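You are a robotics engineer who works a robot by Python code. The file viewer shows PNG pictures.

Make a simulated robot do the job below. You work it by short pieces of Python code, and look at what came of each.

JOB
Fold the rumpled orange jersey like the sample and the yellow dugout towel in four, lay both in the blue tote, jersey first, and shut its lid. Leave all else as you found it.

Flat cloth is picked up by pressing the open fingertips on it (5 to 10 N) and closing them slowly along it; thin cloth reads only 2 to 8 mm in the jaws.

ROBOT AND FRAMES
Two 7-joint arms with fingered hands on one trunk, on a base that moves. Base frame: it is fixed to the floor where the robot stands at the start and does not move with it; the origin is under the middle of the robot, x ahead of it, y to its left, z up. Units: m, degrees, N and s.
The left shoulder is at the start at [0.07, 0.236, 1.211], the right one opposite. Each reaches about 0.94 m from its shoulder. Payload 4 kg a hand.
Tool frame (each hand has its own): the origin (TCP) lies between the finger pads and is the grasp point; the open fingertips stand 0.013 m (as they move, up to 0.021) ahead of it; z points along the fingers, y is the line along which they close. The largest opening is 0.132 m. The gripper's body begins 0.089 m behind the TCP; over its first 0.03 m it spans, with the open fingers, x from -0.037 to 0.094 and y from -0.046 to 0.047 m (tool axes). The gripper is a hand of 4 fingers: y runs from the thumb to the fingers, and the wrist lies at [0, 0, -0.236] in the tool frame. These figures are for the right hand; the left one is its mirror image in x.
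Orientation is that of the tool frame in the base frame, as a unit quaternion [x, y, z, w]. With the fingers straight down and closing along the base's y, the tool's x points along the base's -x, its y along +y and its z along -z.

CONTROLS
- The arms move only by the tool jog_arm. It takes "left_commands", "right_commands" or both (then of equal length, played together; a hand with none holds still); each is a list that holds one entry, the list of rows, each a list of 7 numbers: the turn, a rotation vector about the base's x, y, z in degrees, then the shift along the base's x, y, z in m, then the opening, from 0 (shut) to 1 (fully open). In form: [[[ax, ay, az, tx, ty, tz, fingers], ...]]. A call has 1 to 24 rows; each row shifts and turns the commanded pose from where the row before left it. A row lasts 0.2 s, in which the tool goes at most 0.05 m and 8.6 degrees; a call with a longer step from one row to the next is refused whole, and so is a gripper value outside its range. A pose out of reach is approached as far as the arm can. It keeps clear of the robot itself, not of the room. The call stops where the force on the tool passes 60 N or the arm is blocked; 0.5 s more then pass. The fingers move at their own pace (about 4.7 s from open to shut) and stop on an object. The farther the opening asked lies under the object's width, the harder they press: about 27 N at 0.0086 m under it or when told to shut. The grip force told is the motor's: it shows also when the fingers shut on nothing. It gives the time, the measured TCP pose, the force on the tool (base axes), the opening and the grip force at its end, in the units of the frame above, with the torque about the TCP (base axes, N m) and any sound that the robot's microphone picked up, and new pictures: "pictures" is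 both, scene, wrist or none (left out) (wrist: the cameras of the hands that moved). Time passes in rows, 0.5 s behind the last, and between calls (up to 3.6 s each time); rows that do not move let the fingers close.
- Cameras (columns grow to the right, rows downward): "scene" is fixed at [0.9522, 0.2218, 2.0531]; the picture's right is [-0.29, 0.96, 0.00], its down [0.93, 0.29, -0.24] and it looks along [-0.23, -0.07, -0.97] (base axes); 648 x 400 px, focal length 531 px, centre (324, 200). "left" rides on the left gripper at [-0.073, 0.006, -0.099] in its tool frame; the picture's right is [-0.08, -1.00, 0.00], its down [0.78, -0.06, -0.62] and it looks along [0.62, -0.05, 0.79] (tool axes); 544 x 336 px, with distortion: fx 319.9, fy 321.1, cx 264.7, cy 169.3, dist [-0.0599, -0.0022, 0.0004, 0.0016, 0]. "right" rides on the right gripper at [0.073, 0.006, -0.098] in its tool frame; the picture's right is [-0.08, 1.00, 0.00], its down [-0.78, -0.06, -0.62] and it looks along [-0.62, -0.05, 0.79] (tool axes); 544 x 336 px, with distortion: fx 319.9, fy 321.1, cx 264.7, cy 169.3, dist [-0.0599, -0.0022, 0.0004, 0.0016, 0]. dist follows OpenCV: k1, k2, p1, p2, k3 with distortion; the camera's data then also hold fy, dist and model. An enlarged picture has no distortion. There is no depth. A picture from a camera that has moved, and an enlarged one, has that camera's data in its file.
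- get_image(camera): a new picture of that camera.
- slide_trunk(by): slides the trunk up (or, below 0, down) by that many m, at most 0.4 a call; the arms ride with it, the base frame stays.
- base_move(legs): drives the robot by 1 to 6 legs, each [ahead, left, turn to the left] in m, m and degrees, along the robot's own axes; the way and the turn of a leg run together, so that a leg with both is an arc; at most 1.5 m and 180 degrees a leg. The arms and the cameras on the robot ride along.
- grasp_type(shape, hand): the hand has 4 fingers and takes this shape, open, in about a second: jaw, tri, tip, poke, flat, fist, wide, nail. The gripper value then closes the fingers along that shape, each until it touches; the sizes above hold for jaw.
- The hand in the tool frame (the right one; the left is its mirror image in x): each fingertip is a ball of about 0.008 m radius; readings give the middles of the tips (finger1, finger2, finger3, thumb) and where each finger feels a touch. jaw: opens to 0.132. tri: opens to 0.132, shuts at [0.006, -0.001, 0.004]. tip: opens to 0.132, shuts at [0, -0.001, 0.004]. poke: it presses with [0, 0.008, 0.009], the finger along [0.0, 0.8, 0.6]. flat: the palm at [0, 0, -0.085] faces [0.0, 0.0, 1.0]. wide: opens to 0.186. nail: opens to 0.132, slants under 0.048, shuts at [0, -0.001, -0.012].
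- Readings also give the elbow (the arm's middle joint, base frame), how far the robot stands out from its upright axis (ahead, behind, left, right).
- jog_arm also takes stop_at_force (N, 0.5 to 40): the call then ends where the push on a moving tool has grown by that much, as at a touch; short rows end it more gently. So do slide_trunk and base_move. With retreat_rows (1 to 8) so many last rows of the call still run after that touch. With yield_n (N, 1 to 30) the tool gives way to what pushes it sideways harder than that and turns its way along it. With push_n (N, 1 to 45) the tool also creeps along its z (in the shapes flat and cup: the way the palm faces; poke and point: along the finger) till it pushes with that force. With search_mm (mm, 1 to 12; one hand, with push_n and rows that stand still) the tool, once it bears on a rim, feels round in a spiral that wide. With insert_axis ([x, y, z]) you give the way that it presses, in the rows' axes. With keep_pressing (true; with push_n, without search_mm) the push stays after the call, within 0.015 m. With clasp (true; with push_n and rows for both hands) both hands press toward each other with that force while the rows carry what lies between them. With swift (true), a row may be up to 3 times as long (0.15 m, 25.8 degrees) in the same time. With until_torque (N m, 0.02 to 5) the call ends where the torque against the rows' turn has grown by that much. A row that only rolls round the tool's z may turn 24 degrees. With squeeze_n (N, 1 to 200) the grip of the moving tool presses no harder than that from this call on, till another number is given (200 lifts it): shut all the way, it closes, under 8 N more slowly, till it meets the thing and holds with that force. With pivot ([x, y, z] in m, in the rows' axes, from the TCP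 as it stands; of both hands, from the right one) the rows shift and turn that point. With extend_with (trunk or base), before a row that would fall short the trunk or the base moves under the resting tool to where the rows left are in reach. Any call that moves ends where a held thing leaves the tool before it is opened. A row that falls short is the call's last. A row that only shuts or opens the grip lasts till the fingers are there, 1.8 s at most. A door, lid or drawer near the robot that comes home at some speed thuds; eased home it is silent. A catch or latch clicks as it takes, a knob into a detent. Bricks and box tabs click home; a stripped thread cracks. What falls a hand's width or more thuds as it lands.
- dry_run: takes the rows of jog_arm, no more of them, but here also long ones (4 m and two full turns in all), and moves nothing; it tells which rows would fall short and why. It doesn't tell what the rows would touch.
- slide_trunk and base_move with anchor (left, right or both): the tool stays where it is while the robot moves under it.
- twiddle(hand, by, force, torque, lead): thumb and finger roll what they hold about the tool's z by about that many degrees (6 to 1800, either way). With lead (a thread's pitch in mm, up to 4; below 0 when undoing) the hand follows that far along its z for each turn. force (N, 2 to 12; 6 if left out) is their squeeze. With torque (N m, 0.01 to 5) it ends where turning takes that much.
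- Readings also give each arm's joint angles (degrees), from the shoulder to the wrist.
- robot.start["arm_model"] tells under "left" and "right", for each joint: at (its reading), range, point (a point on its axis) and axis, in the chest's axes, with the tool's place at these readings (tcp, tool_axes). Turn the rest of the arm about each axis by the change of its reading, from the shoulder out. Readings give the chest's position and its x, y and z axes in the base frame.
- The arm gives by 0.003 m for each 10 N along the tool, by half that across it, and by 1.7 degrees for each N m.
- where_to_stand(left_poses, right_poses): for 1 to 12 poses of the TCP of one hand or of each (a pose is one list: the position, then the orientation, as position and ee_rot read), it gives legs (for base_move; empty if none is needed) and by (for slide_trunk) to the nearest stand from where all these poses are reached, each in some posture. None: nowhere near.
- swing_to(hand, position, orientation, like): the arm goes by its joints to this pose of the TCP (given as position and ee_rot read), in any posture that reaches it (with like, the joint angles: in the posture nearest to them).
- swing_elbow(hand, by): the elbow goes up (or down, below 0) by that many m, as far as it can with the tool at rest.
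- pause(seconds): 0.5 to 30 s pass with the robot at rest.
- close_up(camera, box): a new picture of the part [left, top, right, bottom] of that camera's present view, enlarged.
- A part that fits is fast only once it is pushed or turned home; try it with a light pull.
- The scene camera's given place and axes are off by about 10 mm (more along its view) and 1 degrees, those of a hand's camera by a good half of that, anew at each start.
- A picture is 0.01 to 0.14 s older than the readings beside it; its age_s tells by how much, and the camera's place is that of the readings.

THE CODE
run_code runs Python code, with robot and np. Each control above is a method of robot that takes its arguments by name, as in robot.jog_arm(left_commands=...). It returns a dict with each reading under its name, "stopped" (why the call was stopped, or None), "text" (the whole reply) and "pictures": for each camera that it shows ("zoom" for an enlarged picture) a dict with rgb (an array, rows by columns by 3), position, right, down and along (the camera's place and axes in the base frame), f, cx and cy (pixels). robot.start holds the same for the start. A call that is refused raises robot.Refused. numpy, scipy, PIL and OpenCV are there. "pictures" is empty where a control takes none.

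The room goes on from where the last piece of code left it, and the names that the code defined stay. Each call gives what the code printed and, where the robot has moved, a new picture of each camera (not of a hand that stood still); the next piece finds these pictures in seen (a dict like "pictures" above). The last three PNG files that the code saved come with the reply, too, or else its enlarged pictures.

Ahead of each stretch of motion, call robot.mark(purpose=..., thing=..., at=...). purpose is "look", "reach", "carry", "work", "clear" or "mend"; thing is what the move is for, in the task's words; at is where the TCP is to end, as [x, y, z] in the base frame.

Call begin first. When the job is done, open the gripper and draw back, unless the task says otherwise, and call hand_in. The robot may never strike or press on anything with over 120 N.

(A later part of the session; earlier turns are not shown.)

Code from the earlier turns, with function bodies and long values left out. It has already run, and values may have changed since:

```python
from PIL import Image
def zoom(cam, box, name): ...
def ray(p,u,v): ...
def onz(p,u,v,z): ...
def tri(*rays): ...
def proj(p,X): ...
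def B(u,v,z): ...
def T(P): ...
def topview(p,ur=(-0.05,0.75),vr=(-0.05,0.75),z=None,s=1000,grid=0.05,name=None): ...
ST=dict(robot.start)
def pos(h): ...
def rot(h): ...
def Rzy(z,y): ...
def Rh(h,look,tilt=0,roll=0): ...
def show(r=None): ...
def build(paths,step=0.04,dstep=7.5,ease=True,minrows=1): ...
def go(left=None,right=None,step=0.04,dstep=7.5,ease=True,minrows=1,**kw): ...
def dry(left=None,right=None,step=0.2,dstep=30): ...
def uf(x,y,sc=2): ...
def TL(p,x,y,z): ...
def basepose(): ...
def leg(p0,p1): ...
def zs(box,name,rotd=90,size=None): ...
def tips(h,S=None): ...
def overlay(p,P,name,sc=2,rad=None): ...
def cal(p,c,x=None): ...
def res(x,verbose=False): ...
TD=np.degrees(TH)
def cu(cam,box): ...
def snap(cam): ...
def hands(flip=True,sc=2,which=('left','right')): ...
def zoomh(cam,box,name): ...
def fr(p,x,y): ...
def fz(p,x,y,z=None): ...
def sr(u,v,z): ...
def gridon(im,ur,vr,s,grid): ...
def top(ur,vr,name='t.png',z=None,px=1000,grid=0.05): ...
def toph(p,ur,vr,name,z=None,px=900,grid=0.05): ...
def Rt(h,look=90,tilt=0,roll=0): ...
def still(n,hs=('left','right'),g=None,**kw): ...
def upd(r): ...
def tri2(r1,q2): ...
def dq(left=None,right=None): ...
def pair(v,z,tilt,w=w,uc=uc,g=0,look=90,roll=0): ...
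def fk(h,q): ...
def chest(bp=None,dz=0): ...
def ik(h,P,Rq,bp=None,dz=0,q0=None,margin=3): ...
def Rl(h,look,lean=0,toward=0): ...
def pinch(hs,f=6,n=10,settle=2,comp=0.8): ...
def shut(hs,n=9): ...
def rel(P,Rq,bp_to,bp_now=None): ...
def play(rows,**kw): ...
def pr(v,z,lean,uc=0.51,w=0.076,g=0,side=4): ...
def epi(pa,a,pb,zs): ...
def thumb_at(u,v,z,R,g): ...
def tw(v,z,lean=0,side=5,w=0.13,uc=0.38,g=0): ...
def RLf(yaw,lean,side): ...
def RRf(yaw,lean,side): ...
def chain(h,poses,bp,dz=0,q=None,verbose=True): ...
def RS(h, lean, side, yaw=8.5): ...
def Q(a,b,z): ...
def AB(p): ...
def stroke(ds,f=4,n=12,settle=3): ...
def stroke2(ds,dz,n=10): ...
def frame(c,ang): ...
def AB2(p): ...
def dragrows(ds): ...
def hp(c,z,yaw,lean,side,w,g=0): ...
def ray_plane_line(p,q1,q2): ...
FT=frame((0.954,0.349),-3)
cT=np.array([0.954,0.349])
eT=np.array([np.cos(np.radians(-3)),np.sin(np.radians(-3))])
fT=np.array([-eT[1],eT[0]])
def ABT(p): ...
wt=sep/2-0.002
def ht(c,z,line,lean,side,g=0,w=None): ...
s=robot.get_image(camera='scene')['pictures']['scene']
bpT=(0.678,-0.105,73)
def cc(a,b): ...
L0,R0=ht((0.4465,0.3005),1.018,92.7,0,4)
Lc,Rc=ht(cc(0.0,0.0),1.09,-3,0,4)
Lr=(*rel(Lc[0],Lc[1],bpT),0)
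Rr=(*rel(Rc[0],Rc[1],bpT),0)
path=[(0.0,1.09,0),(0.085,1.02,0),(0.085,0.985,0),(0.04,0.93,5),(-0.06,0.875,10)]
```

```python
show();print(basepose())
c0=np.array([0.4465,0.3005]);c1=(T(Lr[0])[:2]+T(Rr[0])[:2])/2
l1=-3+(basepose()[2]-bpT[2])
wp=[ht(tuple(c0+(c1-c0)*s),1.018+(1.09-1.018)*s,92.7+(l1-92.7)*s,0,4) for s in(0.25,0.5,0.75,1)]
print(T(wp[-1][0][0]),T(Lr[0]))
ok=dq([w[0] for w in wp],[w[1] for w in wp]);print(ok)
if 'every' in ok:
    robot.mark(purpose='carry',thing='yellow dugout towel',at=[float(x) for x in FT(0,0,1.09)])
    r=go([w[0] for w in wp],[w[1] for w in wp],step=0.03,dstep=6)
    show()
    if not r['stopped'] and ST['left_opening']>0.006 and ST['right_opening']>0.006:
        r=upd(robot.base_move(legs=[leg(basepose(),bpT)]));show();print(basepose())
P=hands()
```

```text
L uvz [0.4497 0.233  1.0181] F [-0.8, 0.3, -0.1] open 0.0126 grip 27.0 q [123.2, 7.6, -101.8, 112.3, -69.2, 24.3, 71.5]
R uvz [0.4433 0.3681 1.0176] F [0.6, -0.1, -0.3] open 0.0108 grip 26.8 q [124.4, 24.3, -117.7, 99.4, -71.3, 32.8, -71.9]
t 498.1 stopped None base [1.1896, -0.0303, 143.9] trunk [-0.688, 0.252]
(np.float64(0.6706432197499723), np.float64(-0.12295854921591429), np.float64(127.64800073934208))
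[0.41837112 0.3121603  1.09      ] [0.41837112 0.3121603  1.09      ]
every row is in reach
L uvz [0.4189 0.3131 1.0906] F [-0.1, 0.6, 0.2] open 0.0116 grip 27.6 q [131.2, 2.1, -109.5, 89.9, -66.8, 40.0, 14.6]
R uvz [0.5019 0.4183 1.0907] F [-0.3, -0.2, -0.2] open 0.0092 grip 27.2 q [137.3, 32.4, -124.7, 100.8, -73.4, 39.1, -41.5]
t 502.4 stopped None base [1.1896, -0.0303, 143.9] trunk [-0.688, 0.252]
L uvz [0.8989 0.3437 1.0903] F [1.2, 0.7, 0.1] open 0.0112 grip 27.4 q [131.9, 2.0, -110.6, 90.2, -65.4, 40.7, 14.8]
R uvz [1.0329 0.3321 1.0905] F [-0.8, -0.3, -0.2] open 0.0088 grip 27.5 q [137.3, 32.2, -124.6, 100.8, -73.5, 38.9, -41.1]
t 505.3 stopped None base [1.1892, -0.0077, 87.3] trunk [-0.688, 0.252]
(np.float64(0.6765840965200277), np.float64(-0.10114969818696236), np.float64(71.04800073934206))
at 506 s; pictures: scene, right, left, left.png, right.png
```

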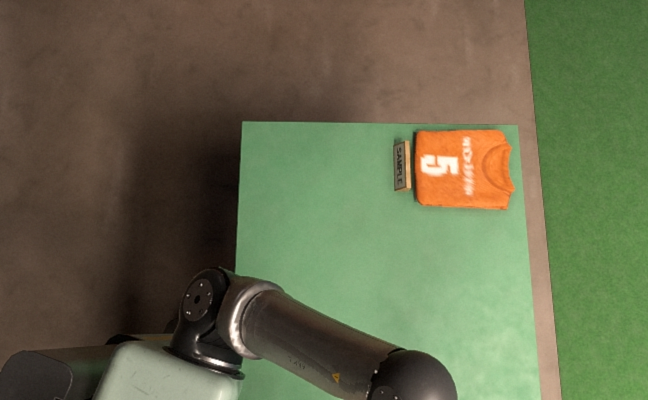

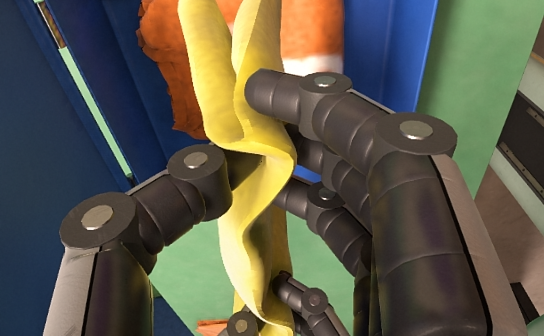

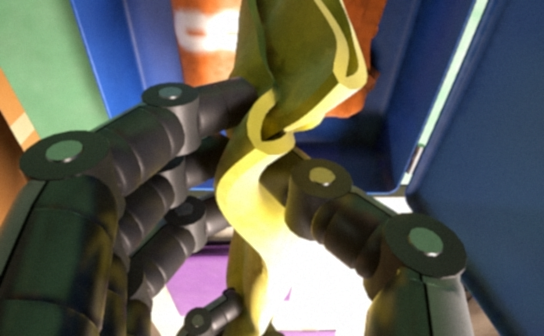

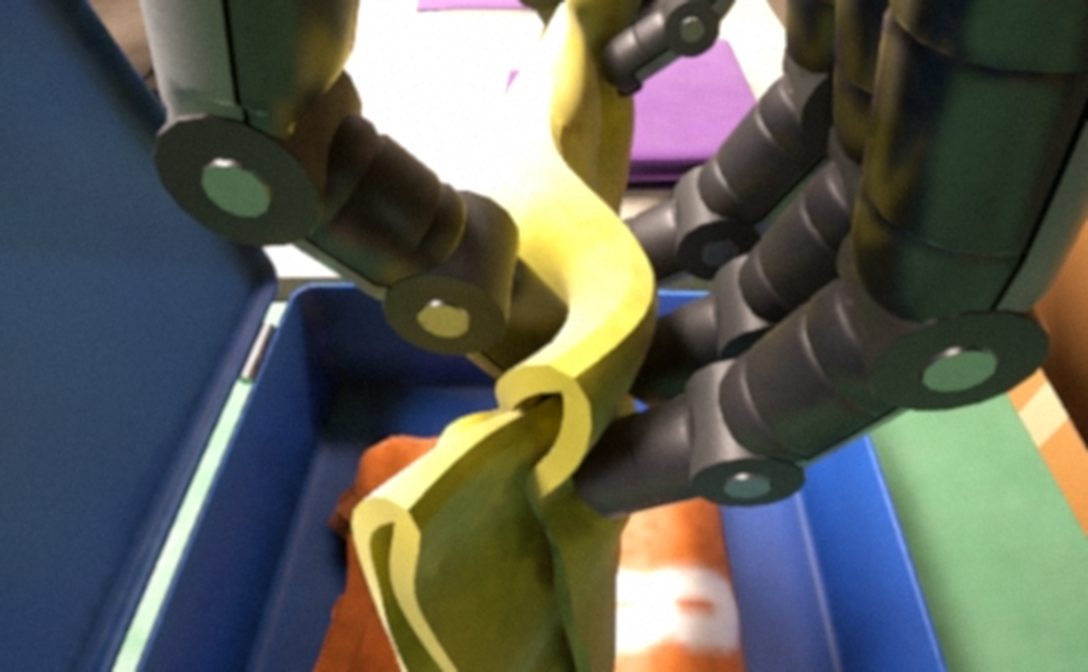

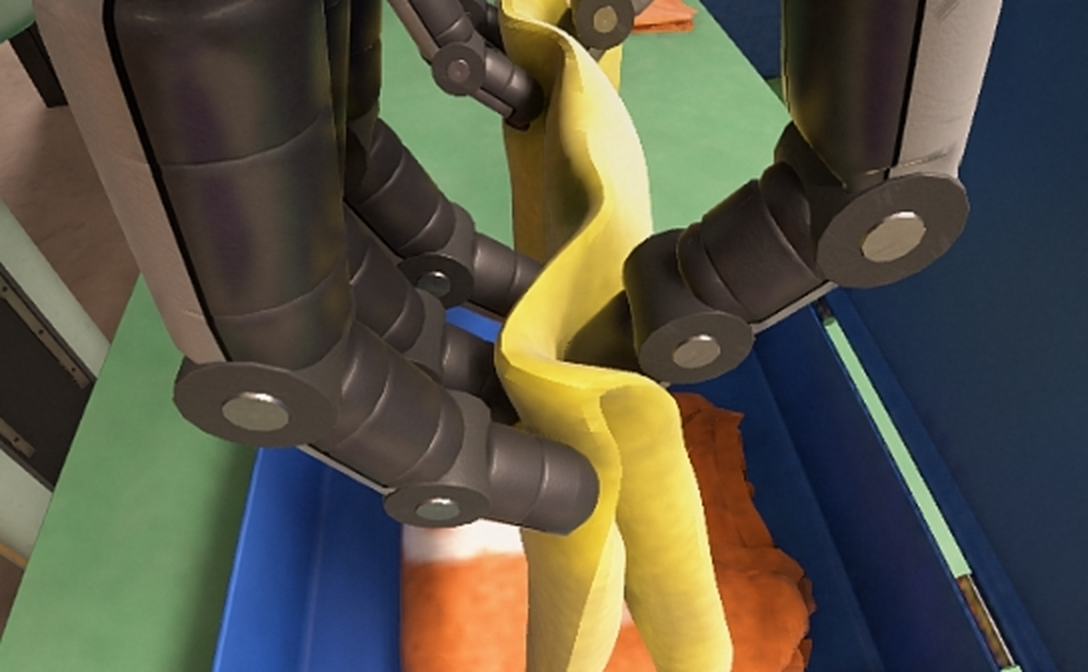

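```python
pl,pr_=P['left'],P['right']
print('left cam: hinge',ABT(fz(pl,257,352,0.905)),'far-right rim corner',ABT(fz(pl,297,287,0.905)),'near rim',ABT(fz(pl,872,437,0.905)),ABT(fz(pl,945,665,0.905)), 'right rim',ABT(fz(pl,680,291,0.905)))
print('right cam: hinge',ABT(fz(pr_,985,620,0.905)),ABT(fz(pr_,825,308,0.905)),'near rim',ABT(fz(pr_,258,450,0.905)),ABT(fz(pr_,215,660,0.905)),'left rim',ABT(fz(pr_,470,316,0.905)))
print(ABT(T(pos('left'))),ABT(T(pos('right'))))
zl=zoomh('left',[250,300,850,672],'zl.png');zr=zoomh('right',[350,300,950,672],'zr.png')
zl2=zoomh('left',[400,0,800,250],'zl2.png')
```

```text
left cam: hinge (0.095, 0.169, 0.905) far-right rim corner (0.149, 0.163, 0.905) near rim (0.051, -0.165, 0.905) (-0.059, -0.165, 0.905) right rim (0.155, -0.075, 0.905)
right cam: hinge (0.09, 0.171, 0.905) (-0.1, 0.171, 0.905) near rim (-0.033, -0.16, 0.905) (0.07, -0.158, 0.905) left rim (-0.117, -0.049, 0.905)
(-0.055, -0.008, 1.09) (0.08, -0.013, 1.091)
at 507 s; pictures: zl.png, zr.png, zl2.png
```

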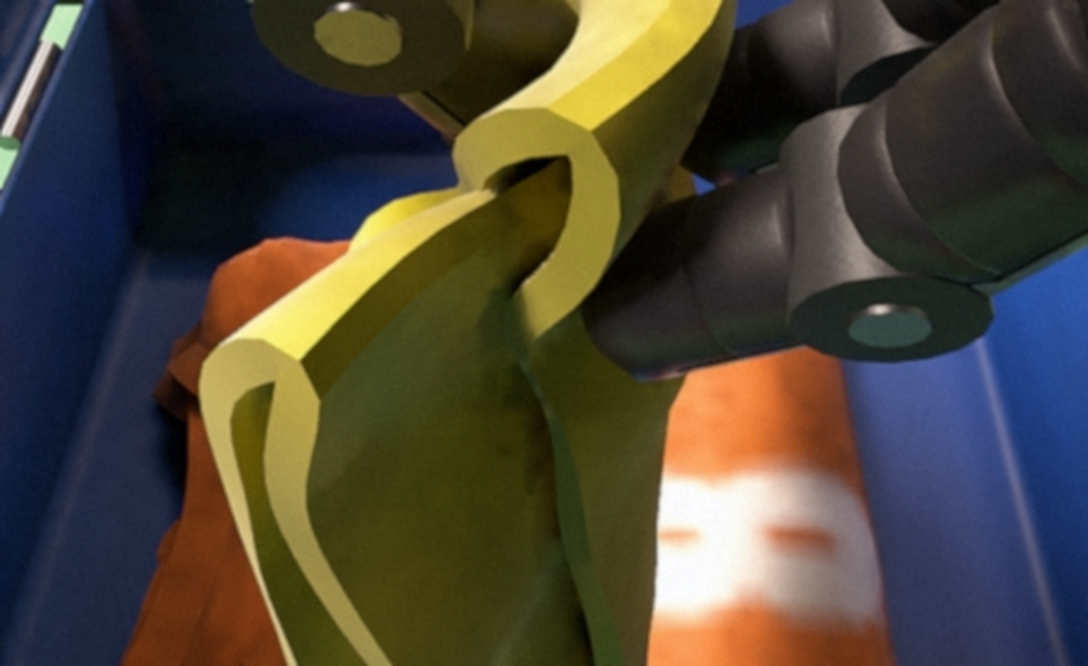

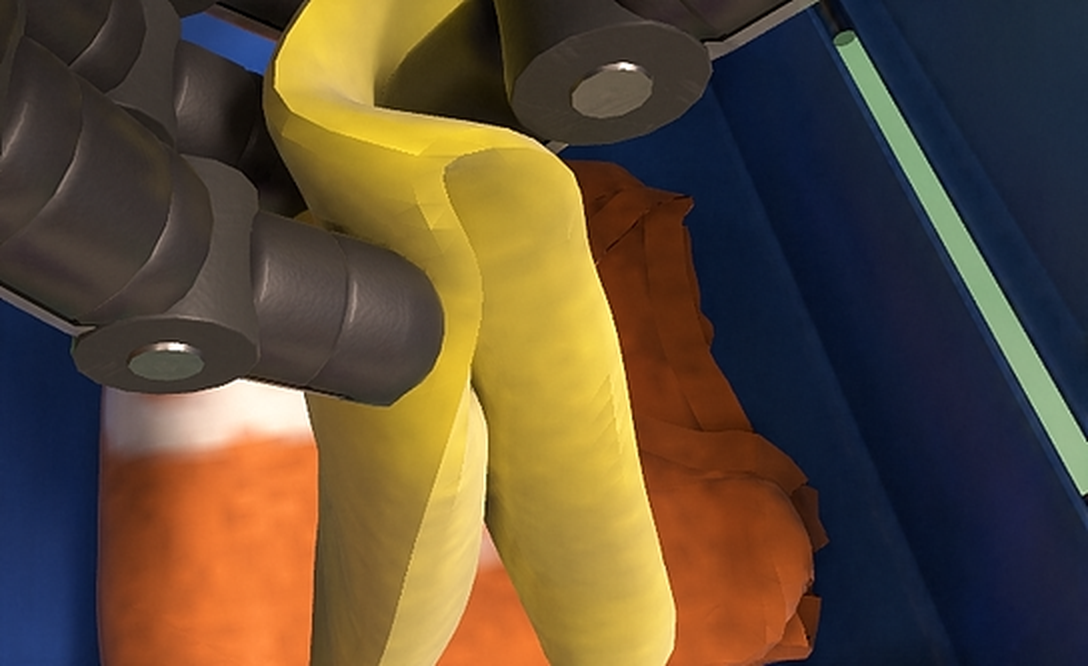

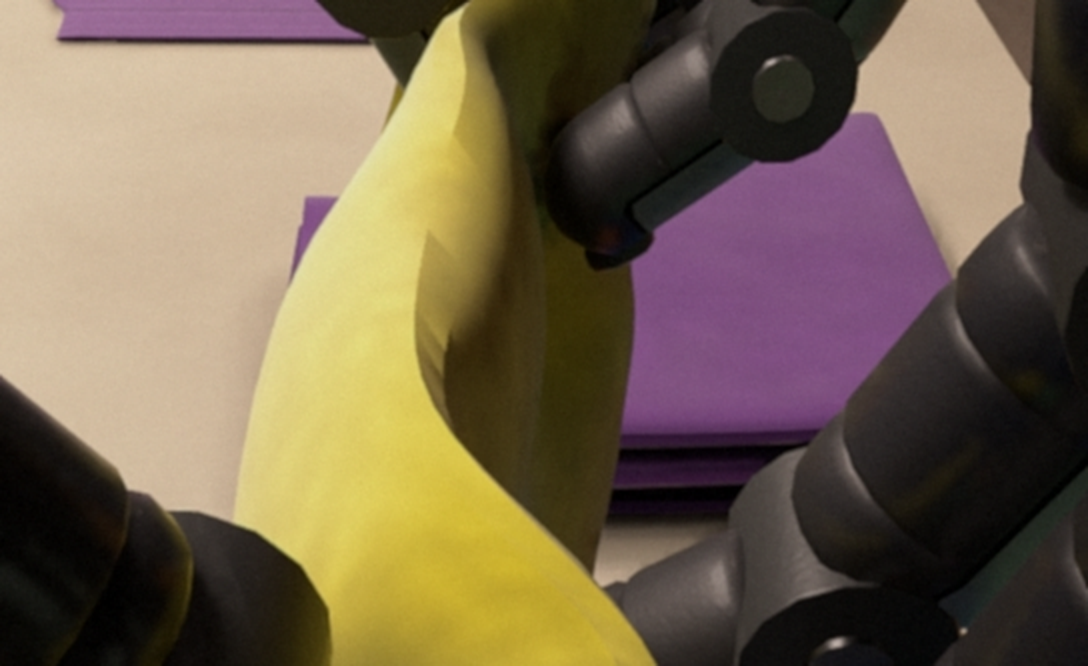

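```python
wp=[ht(cc(0.006,0.05),1.06,-3,0,4),ht(cc(0.004,0.08),1.02,-3,0,4),ht(cc(0.004,0.08),0.995,-3,0,4)]
ok=dq([w[0] for w in wp],[w[1] for w in wp]);print(ok)
if 'every' in ok:
    robot.mark(purpose='carry',thing='yellow dugout towel',at=[float(x) for x in FT(0.004,-0.06,0.875)])
    r=go([w[0] for w in wp],[w[1] for w in wp],step=0.02,dstep=6)
    show()
P=hands()
```

```text
every row is in reach
L uvz [0.8949 0.433  0.9946] F [0.3, 0.5, 0.1] open 0.0112 grip 27.1 q [120.6, 0.5, -120.5, 79.5, -60.9, 34.6, 6.9]
R uvz [1.0282 0.4261 0.9949] F [-0.6, -0.2, -0.2] open 0.0086 grip 27.4 q [121.5, 20.8, -127.6, 81.8, -65.9, 35.1, -47.0]
t 509.7 stopped None base [1.1892, -0.0077, 87.3] trunk [-0.688, 0.252]
at 510 s; pictures: scene, right, left, left.png, right.png
```

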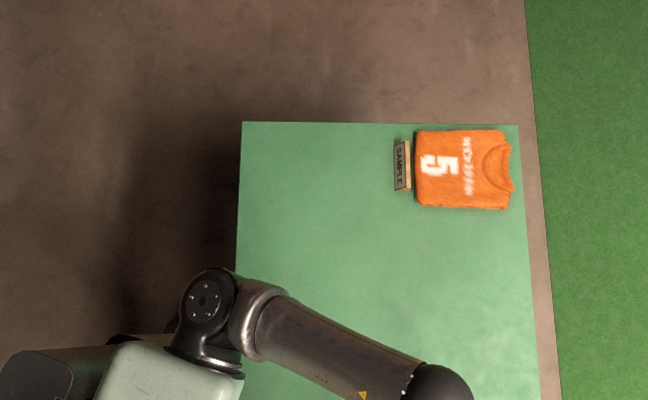

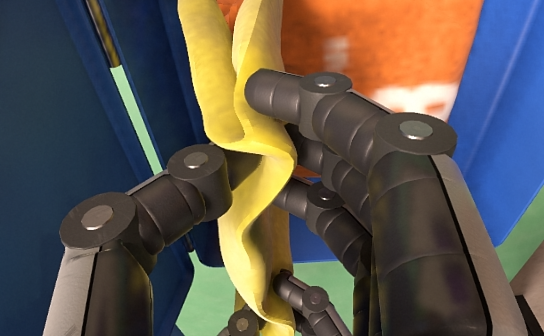

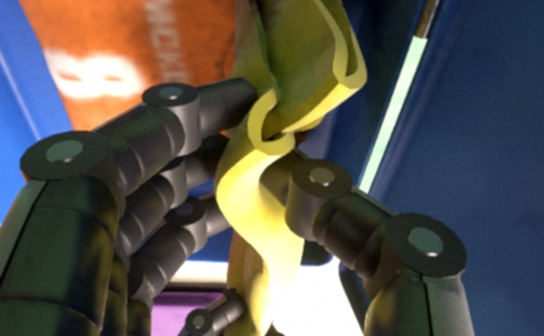

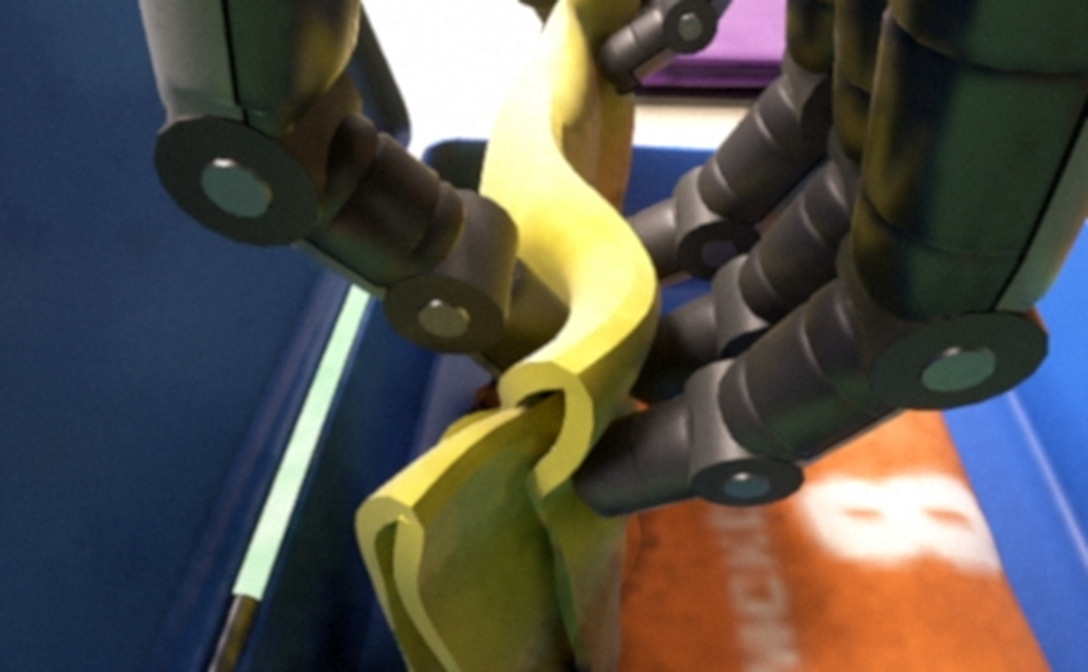

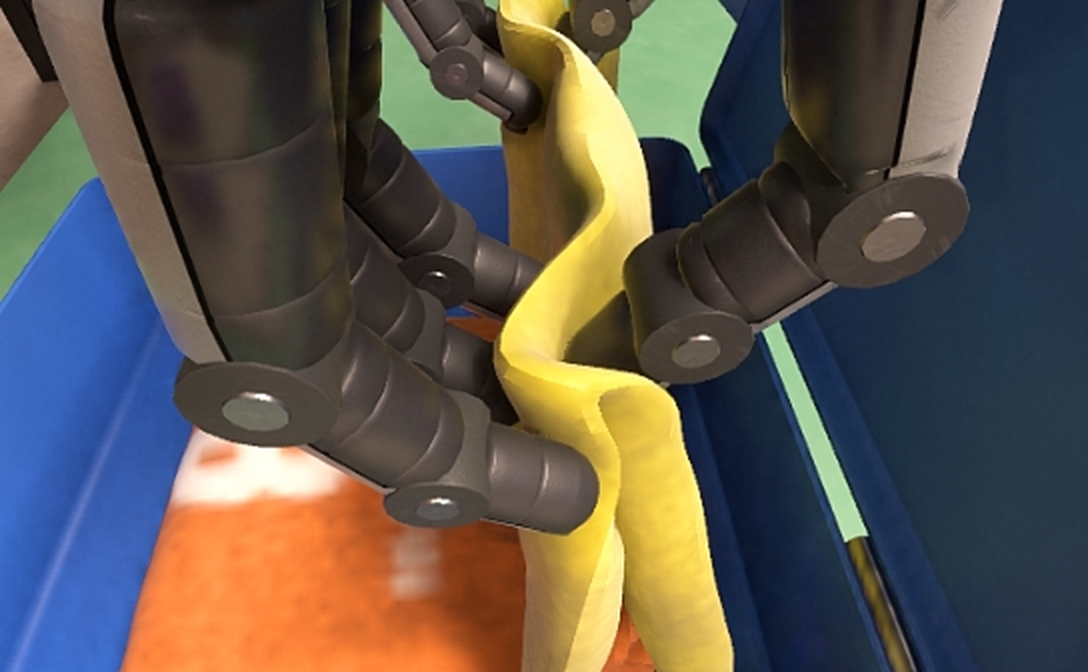

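```python
wp=[ht(cc(0.004,0.058),0.97,-3,2,4),ht(cc(0.004,0.008),0.93,-3,7,4)]
ok=dq([w[0] for w in wp],[w[1] for w in wp]);print(ok)
if 'every' in ok:
    r=go([w[0] for w in wp],[w[1] for w in wp],step=0.012,dstep=6)
    show()
P=hands()
```

```text
every row is in reach
L uvz [0.8905 0.3599 0.9299] F [0.6, 0.7, 0.2] open 0.0108 grip 27.2 q [117.5, 0.6, -117.4, 98.4, -58.3, 15.4, 23.9]
R uvz [1.0252 0.3532 0.9299] F [-1.3, 0.1, -0.2] open 0.008 grip 26.8 q [118.4, 37.0, -123.9, 107.9, -60.6, 13.3, -36.8]
t 512.9 stopped None base [1.1892, -0.0077, 87.3] trunk [-0.688, 0.252]
at 513 s; pictures: scene, right, left, left.png, right.png
```

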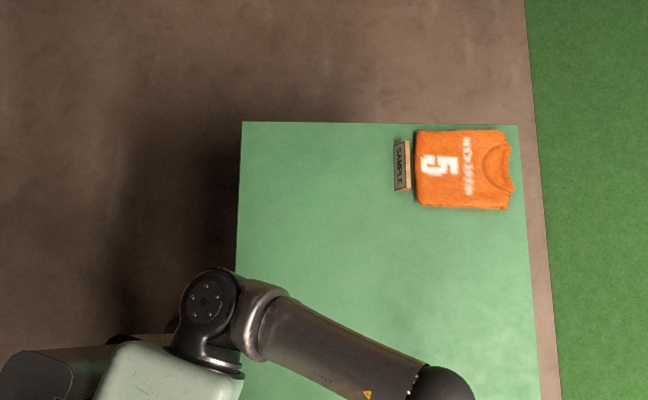

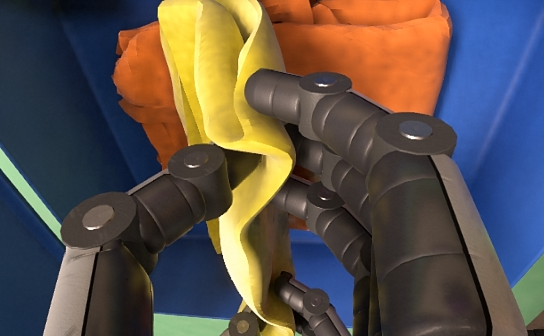

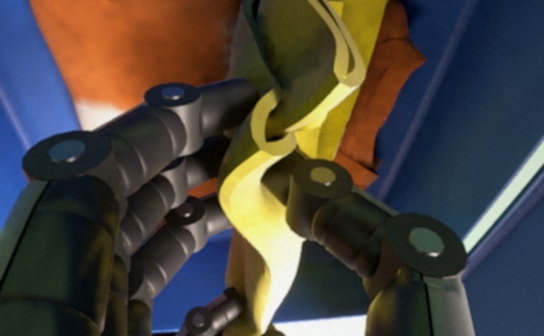

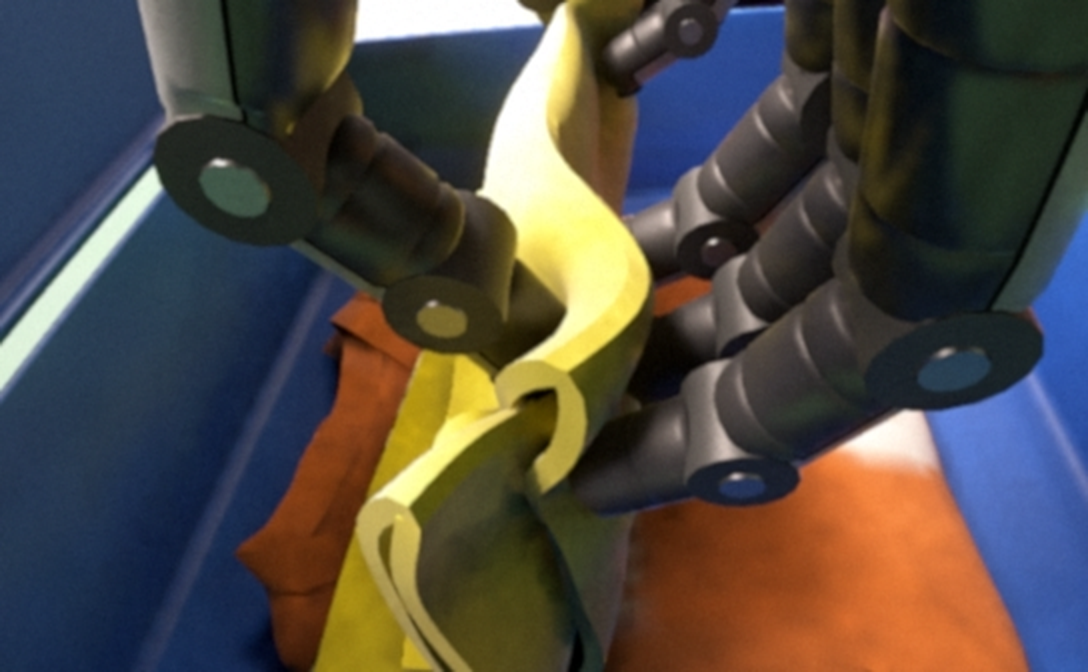

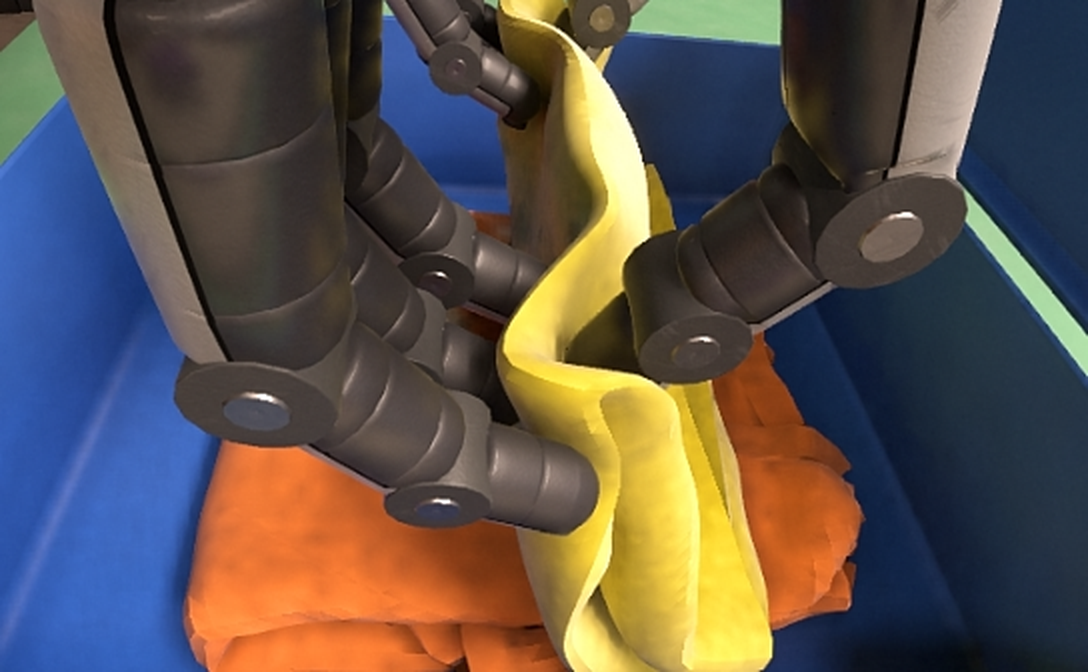

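```python
pl,pr_=P['left'],P['right']
for z in(0.835,0.845):
    print(z,'L',[ABT(fz(pl,*q,z)) for q in[(420,352),(320,660),(405,665),(455,360)]],'R',[ABT(fz(pr_,*q,z)) for q in[(770,655),(715,385),(650,167)]])
    print('  jersey L',[ABT(fz(pl,*q,z)) for q in[(240,550),(1020,660),(920,415)]],'R',[ABT(fz(pr_,*q,z)) for q in[(190,600),(860,520),(480,213)]])
zl=zoomh('left',[220,320,760,672],'zl.png');zr=zoomh('right',[450,330,950,672],'zr.png')
```

```text
0.835 L [(0.017, 0.082, 0.835), (-0.097, 0.085, 0.835), (-0.096, 0.06, 0.835), (0.013, 0.067, 0.835)] R [(0.099, 0.076, 0.835), (-0.001, 0.083, 0.835), (-0.154, 0.083, 0.835)]
  jersey L [(-0.066, 0.124, 0.835), (-0.09, -0.101, 0.835), (-0.013, -0.097, 0.835)] R [(0.079, -0.09, 0.835), (0.058, 0.121, 0.835), (-0.104, -0.01, 0.835)]
0.845 L [(0.008, 0.077, 0.845), (-0.099, 0.08, 0.845), (-0.099, 0.057, 0.845), (0.004, 0.063, 0.845)] R [(0.102, 0.071, 0.845), (0.007, 0.078, 0.845), (-0.138, 0.078, 0.845)]
  jersey L [(-0.07, 0.116, 0.845), (-0.093, -0.096, 0.845), (-0.02, -0.092, 0.845)] R [(0.082, -0.086, 0.845), (0.063, 0.114, 0.845), (-0.091, -0.01, 0.845)]
at 513 s; pictures: zl.png, zr.png
```

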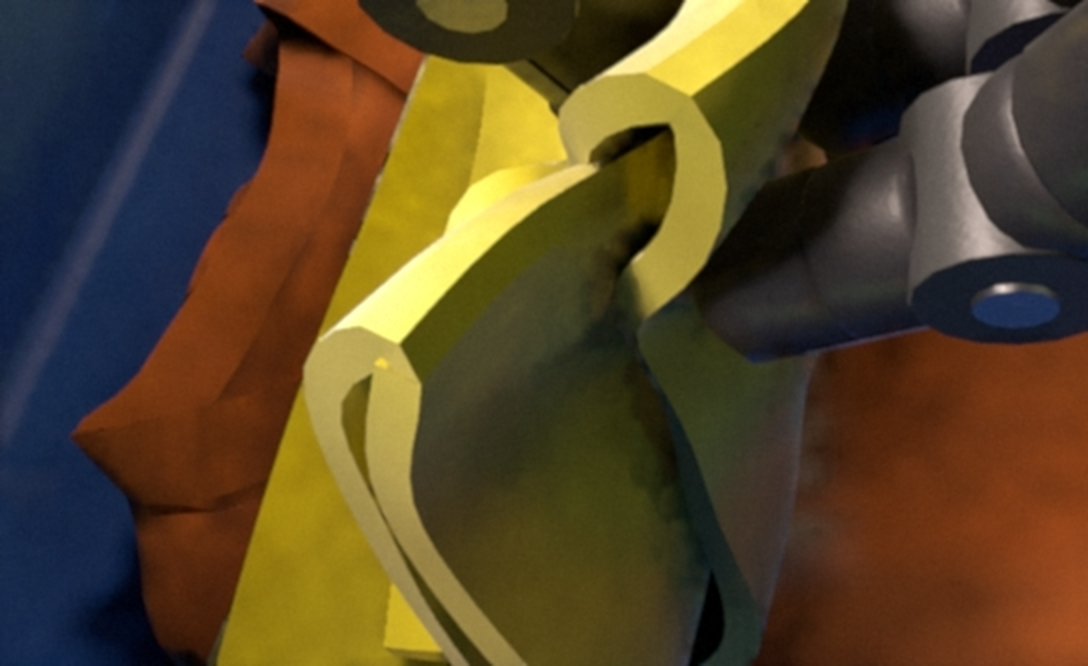

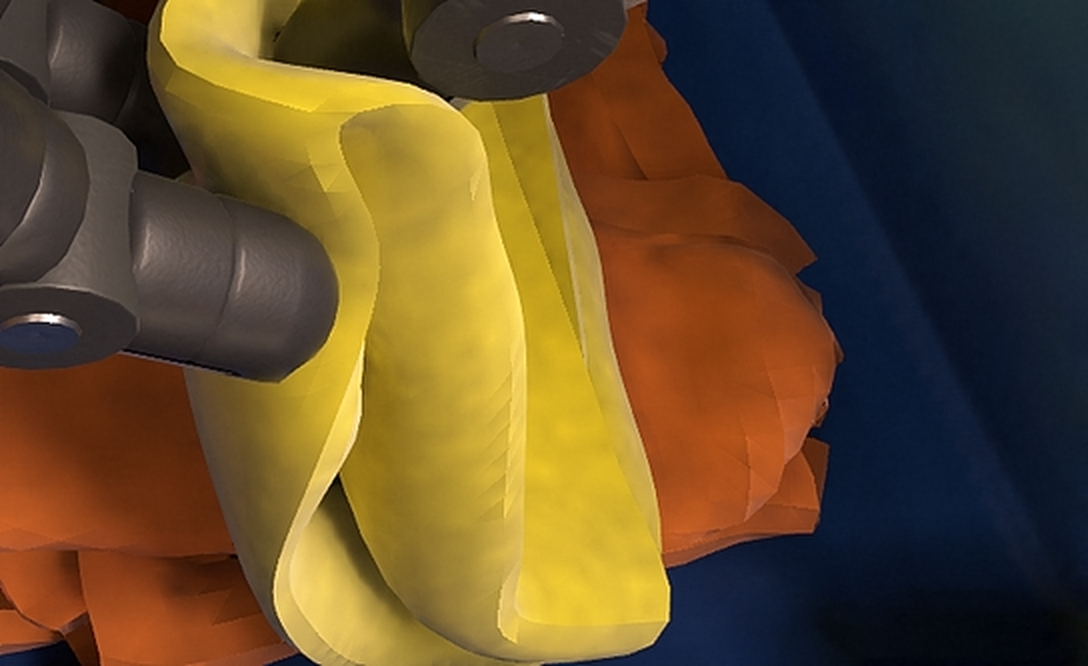

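```python
wp=[ht(cc(0.004,-0.03),0.897,-3,12,4),ht(cc(0.004,-0.054),0.868,-3,16,4)]
ok=dq([w[0] for w in wp],[w[1] for w in wp]);print(ok)
if 'every' in ok:
    r=go([w[0] for w in wp],[w[1] for w in wp],step=0.012,dstep=6)
    show()
P=hands()
```

```text
every row is in reach
L uvz [0.8883 0.2985 0.8678] F [0.9, 0.5, 0.7] open 0.0108 grip 26.8 q [113.8, -8.7, -118.9, 107.9, -59.7, -1.7, 39.7]
R uvz [1.0222 0.2913 0.8681] F [-0.7, -0.2, -0.1] open 0.0078 grip 27.0 q [110.8, 50.6, -124.3, 125.7, -55.0, -10.4, -36.6]
t 515.2 stopped None base [1.1892, -0.0077, 87.3] trunk [-0.688, 0.252]
at 516 s; pictures: scene, right, left, left.png, right.png
```

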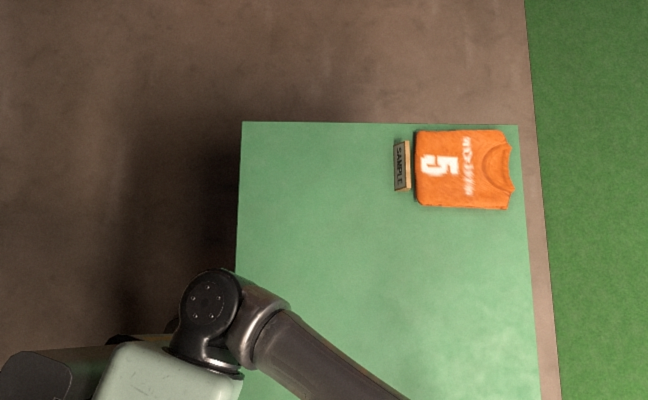

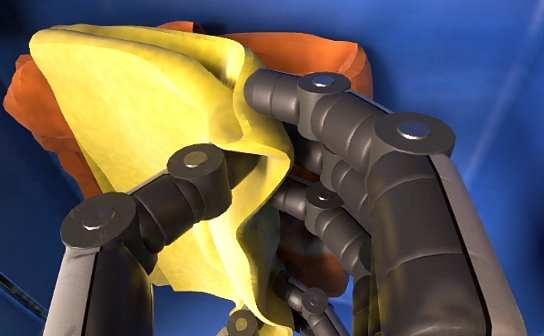

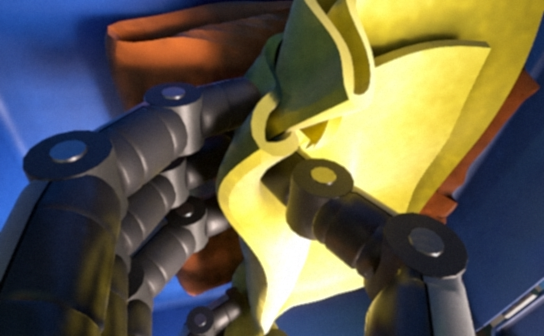

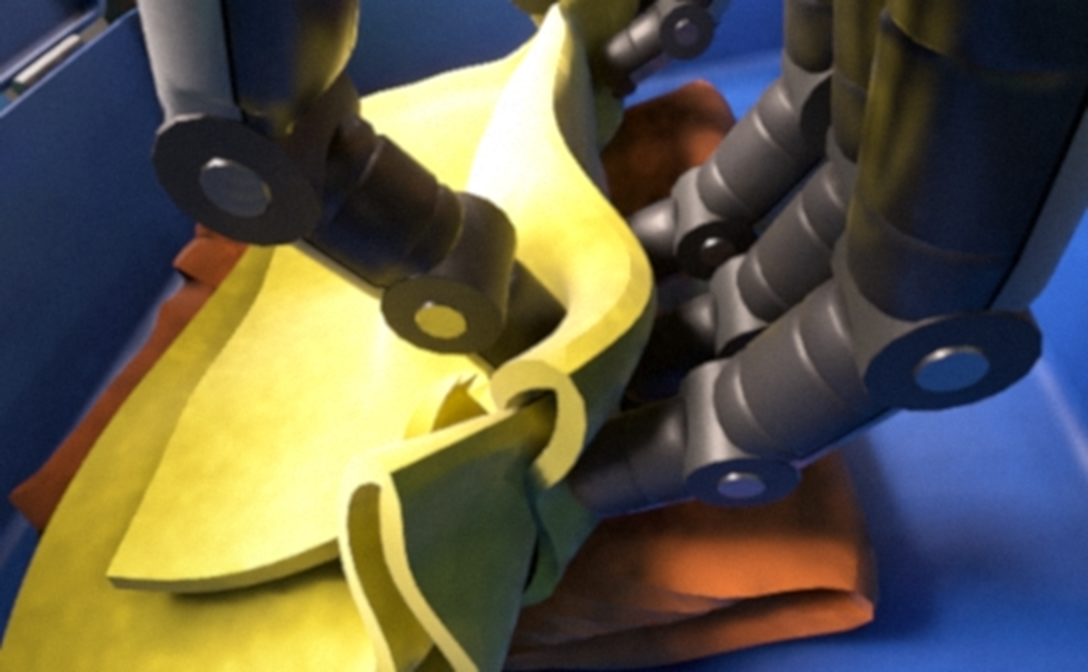

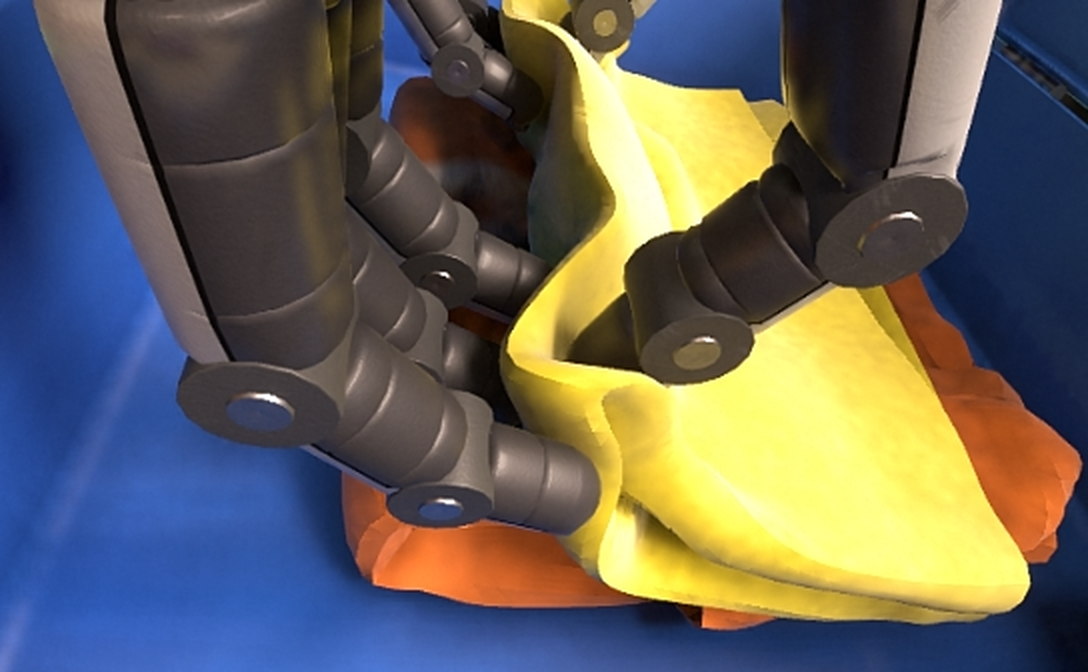

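```python
pl,pr_=P['left'],P['right']
def toolpt(p,h,x,y,xp):
    o,d=fr(p,x,y);R_=rot(h);o=R_.inv().apply(o-pos(h));d=R_.inv().apply(d)
    q=o+d*(xp-o[0])/d[0];return q.round(4),ABT(T(pos(h)+R_.apply(q)))
for q in[(258,410),(178,385),(440,507),(570,490),(60,60)]: print(q,toolpt(pr_,'right',*q,0.034))
for q in[(893,235),(698,352)]: print(q,toolpt(pr_,'right',*q,0.012))
for z in(0.845,0.855):
    print(z,'L',[ABT(fz(pl,*q,z)) for q in[(110,580),(270,255),(0,660),(240,255),(340,545)]],'R',[ABT(fz(pr_,*q,z)) for q in[(1025,600),(610,590),(740,92),(880,290)]])
print([ABT(T(t)) for t in tips('left')],[ABT(T(t)) for t in tips('right')])
zl=zoomh('left',[300,300,700,600],'zl.png')
```

```text
(258, 410) (array([ 0.034 ,  0.0374, -0.0444]), (0.109, -0.102, 0.898))
(178, 385) (array([ 0.034 ,  0.0435, -0.0497]), (0.109, -0.109, 0.901))
(440, 507) (array([ 0.034 ,  0.0221, -0.0174]), (0.106, -0.079, 0.876))
(570, 490) (array([ 0.034 ,  0.004 , -0.0203]), (0.107, -0.063, 0.884))
(60, 60) (array([ 0.034 ,  0.0354, -0.0833]), (0.112, -0.11, 0.935))
(893, 235) (array([ 0.012 , -0.0408, -0.044 ]), (0.087, -0.027, 0.921))
(698, 352) (array([ 0.012 , -0.0182, -0.0201]), (0.085, -0.042, 0.892))
0.845 L [(-0.096, 0.058, 0.845), (0.016, 0.063, 0.845), (-0.115, 0.08, 0.845), (0.019, 0.077, 0.845), (-0.089, -0.0, 0.845)] R [(0.105, 0.063, 0.845), (0.105, -0.043, 0.845), (-0.146, 0.059, 0.845), (-0.005, 0.073, 0.845)]
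0.855 L [(-0.1, 0.045, 0.855), (0.001, 0.05, 0.855), (-0.117, 0.065, 0.855), (0.005, 0.063, 0.855), (-0.094, -0.008, 0.855)] R [(0.109, 0.05, 0.855), (0.109, -0.047, 0.855), (-0.12, 0.046, 0.855), (0.009, 0.059, 0.855)]
[(-0.086, -0.06, 0.862), (-0.063, -0.068, 0.858), (-0.039, -0.061, 0.865), (-0.064, -0.046, 0.869)] [(0.094, -0.058, 0.862), (0.071, -0.067, 0.86), (0.048, -0.061, 0.865), (0.071, -0.047, 0.869)]
at 520 s; pictures: zl.png
```

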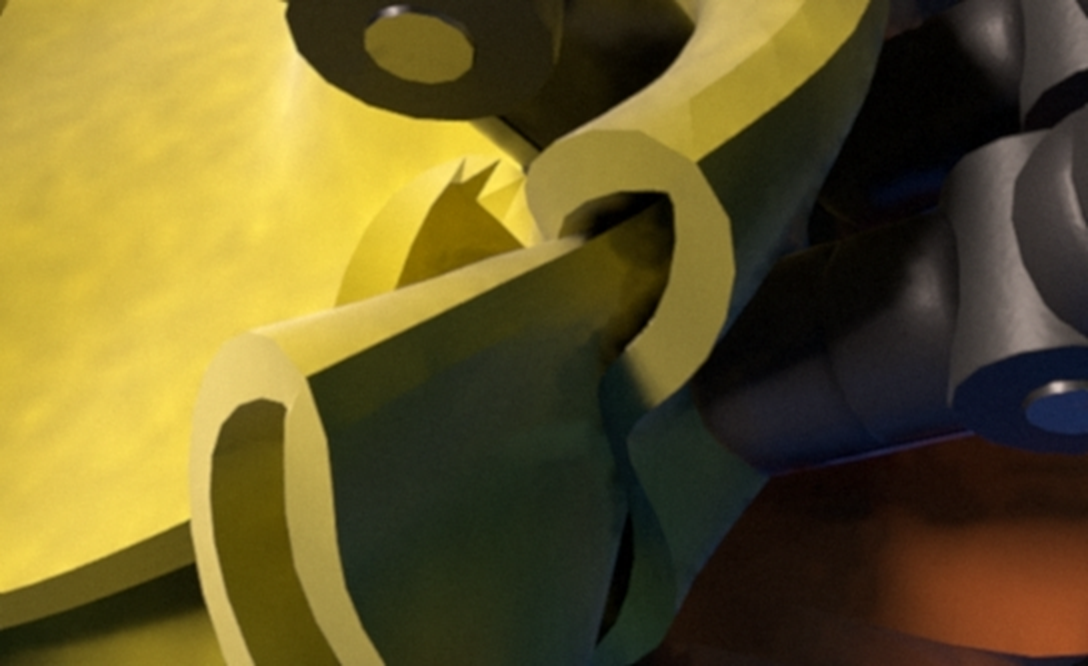

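```python
wp=[ht(cc(0.004,-0.068),0.871,-3,14,4,g=0.34)]
robot.mark(purpose='clear',thing='yellow dugout towel',at=[float(x) for x in FT(0.004,-0.068,0.871)])
r=go([w[0] for w in wp],[w[1] for w in wp],minrows=9,ease=False)
show()
print([ABT(T(t)) for t in tips('left')],[ABT(T(t)) for t in tips('right')])
P=hands()
```

```text
L uvz [0.8871 0.2843 0.8723] F [0.1, 0.4, 0.5] open 0.0422 grip 0.0 q [114.0, -8.0, -117.5, 109.5, -59.7, -1.0, 40.2]
R uvz [1.0227 0.2775 0.8712] F [0.2, 0.0, -0.2] open 0.0432 grip 0.1 q [111.8, 50.4, -124.1, 127.1, -57.6, -8.9, -34.3]
t 522.2 stopped None base [1.1892, -0.0077, 87.3] trunk [-0.688, 0.252]
[(-0.086, -0.095, 0.857), (-0.063, -0.096, 0.86), (-0.041, -0.097, 0.86), (-0.062, -0.037, 0.876)] [(0.095, -0.095, 0.858), (0.072, -0.096, 0.859), (0.049, -0.096, 0.86), (0.073, -0.037, 0.875)]
at 523 s; pictures: scene, right, left, left.png, right.png
```

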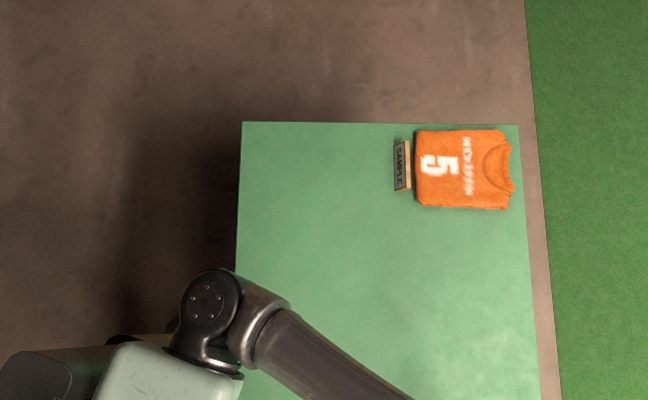

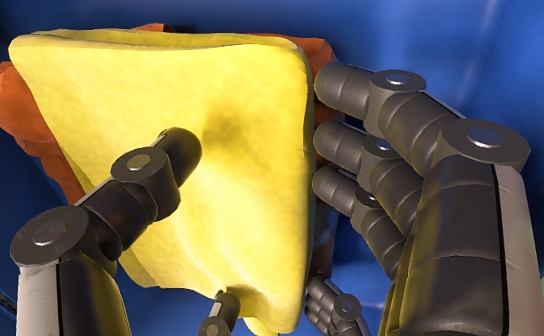

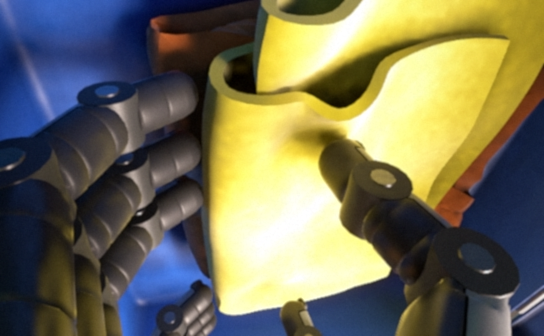

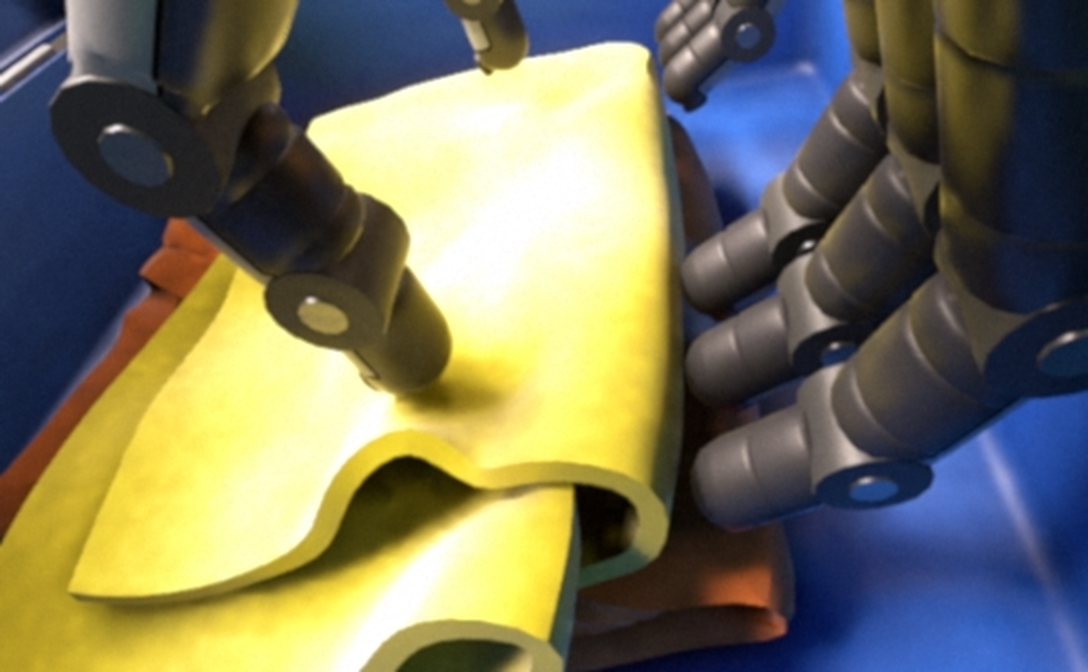

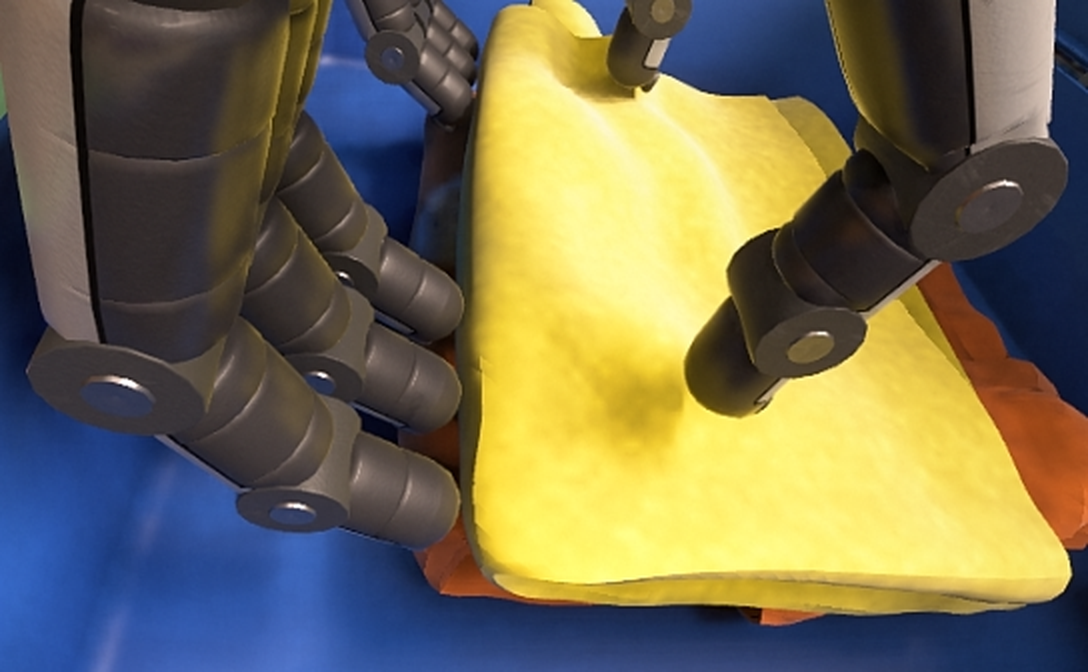

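```python
wp=[ht(cc(0.004,-0.075),0.885,-3,12,4,g=0.38),ht(cc(0.004,-0.07),0.93,-3,8,4,g=0.5,w=0.072),ht(cc(0.004,-0.03),1.0,-3,4,4,g=0.7,w=0.09)]
ok=dq([w[0] for w in wp],[w[1] for w in wp]);print(ok)
if 'every' in ok:
    robot.mark(purpose='clear',thing='yellow dugout towel',at=[float(x) for x in FT(0.004,-0.03,1.0)])
    r=go([w[0] for w in wp],[w[1] for w in wp],step=0.018)
    show()
P=hands()
toph(P['left'],(0.76,1.16),(0.16,0.56),'t.png',z=0.85)
```

```text
every row is in reach
L uvz [0.8669 0.3241 0.9994] F [0.1, 0.5, 0.5] open 0.0848 grip 0.1 q [124.2, 5.8, -110.1, 105.9, -63.1, 22.6, 27.1]
R uvz [1.0463 0.3132 0.9999] F [0.0, -0.1, -0.2] open 0.0842 grip 0.1 q [124.9, 43.8, -118.3, 111.4, -72.0, 21.4, -40.1]
t 525.1 stopped None base [1.1892, -0.0077, 87.3] trunk [-0.688, 0.252]
at 525 s; pictures: scene, right, left, left.png, right.png, t.png
```

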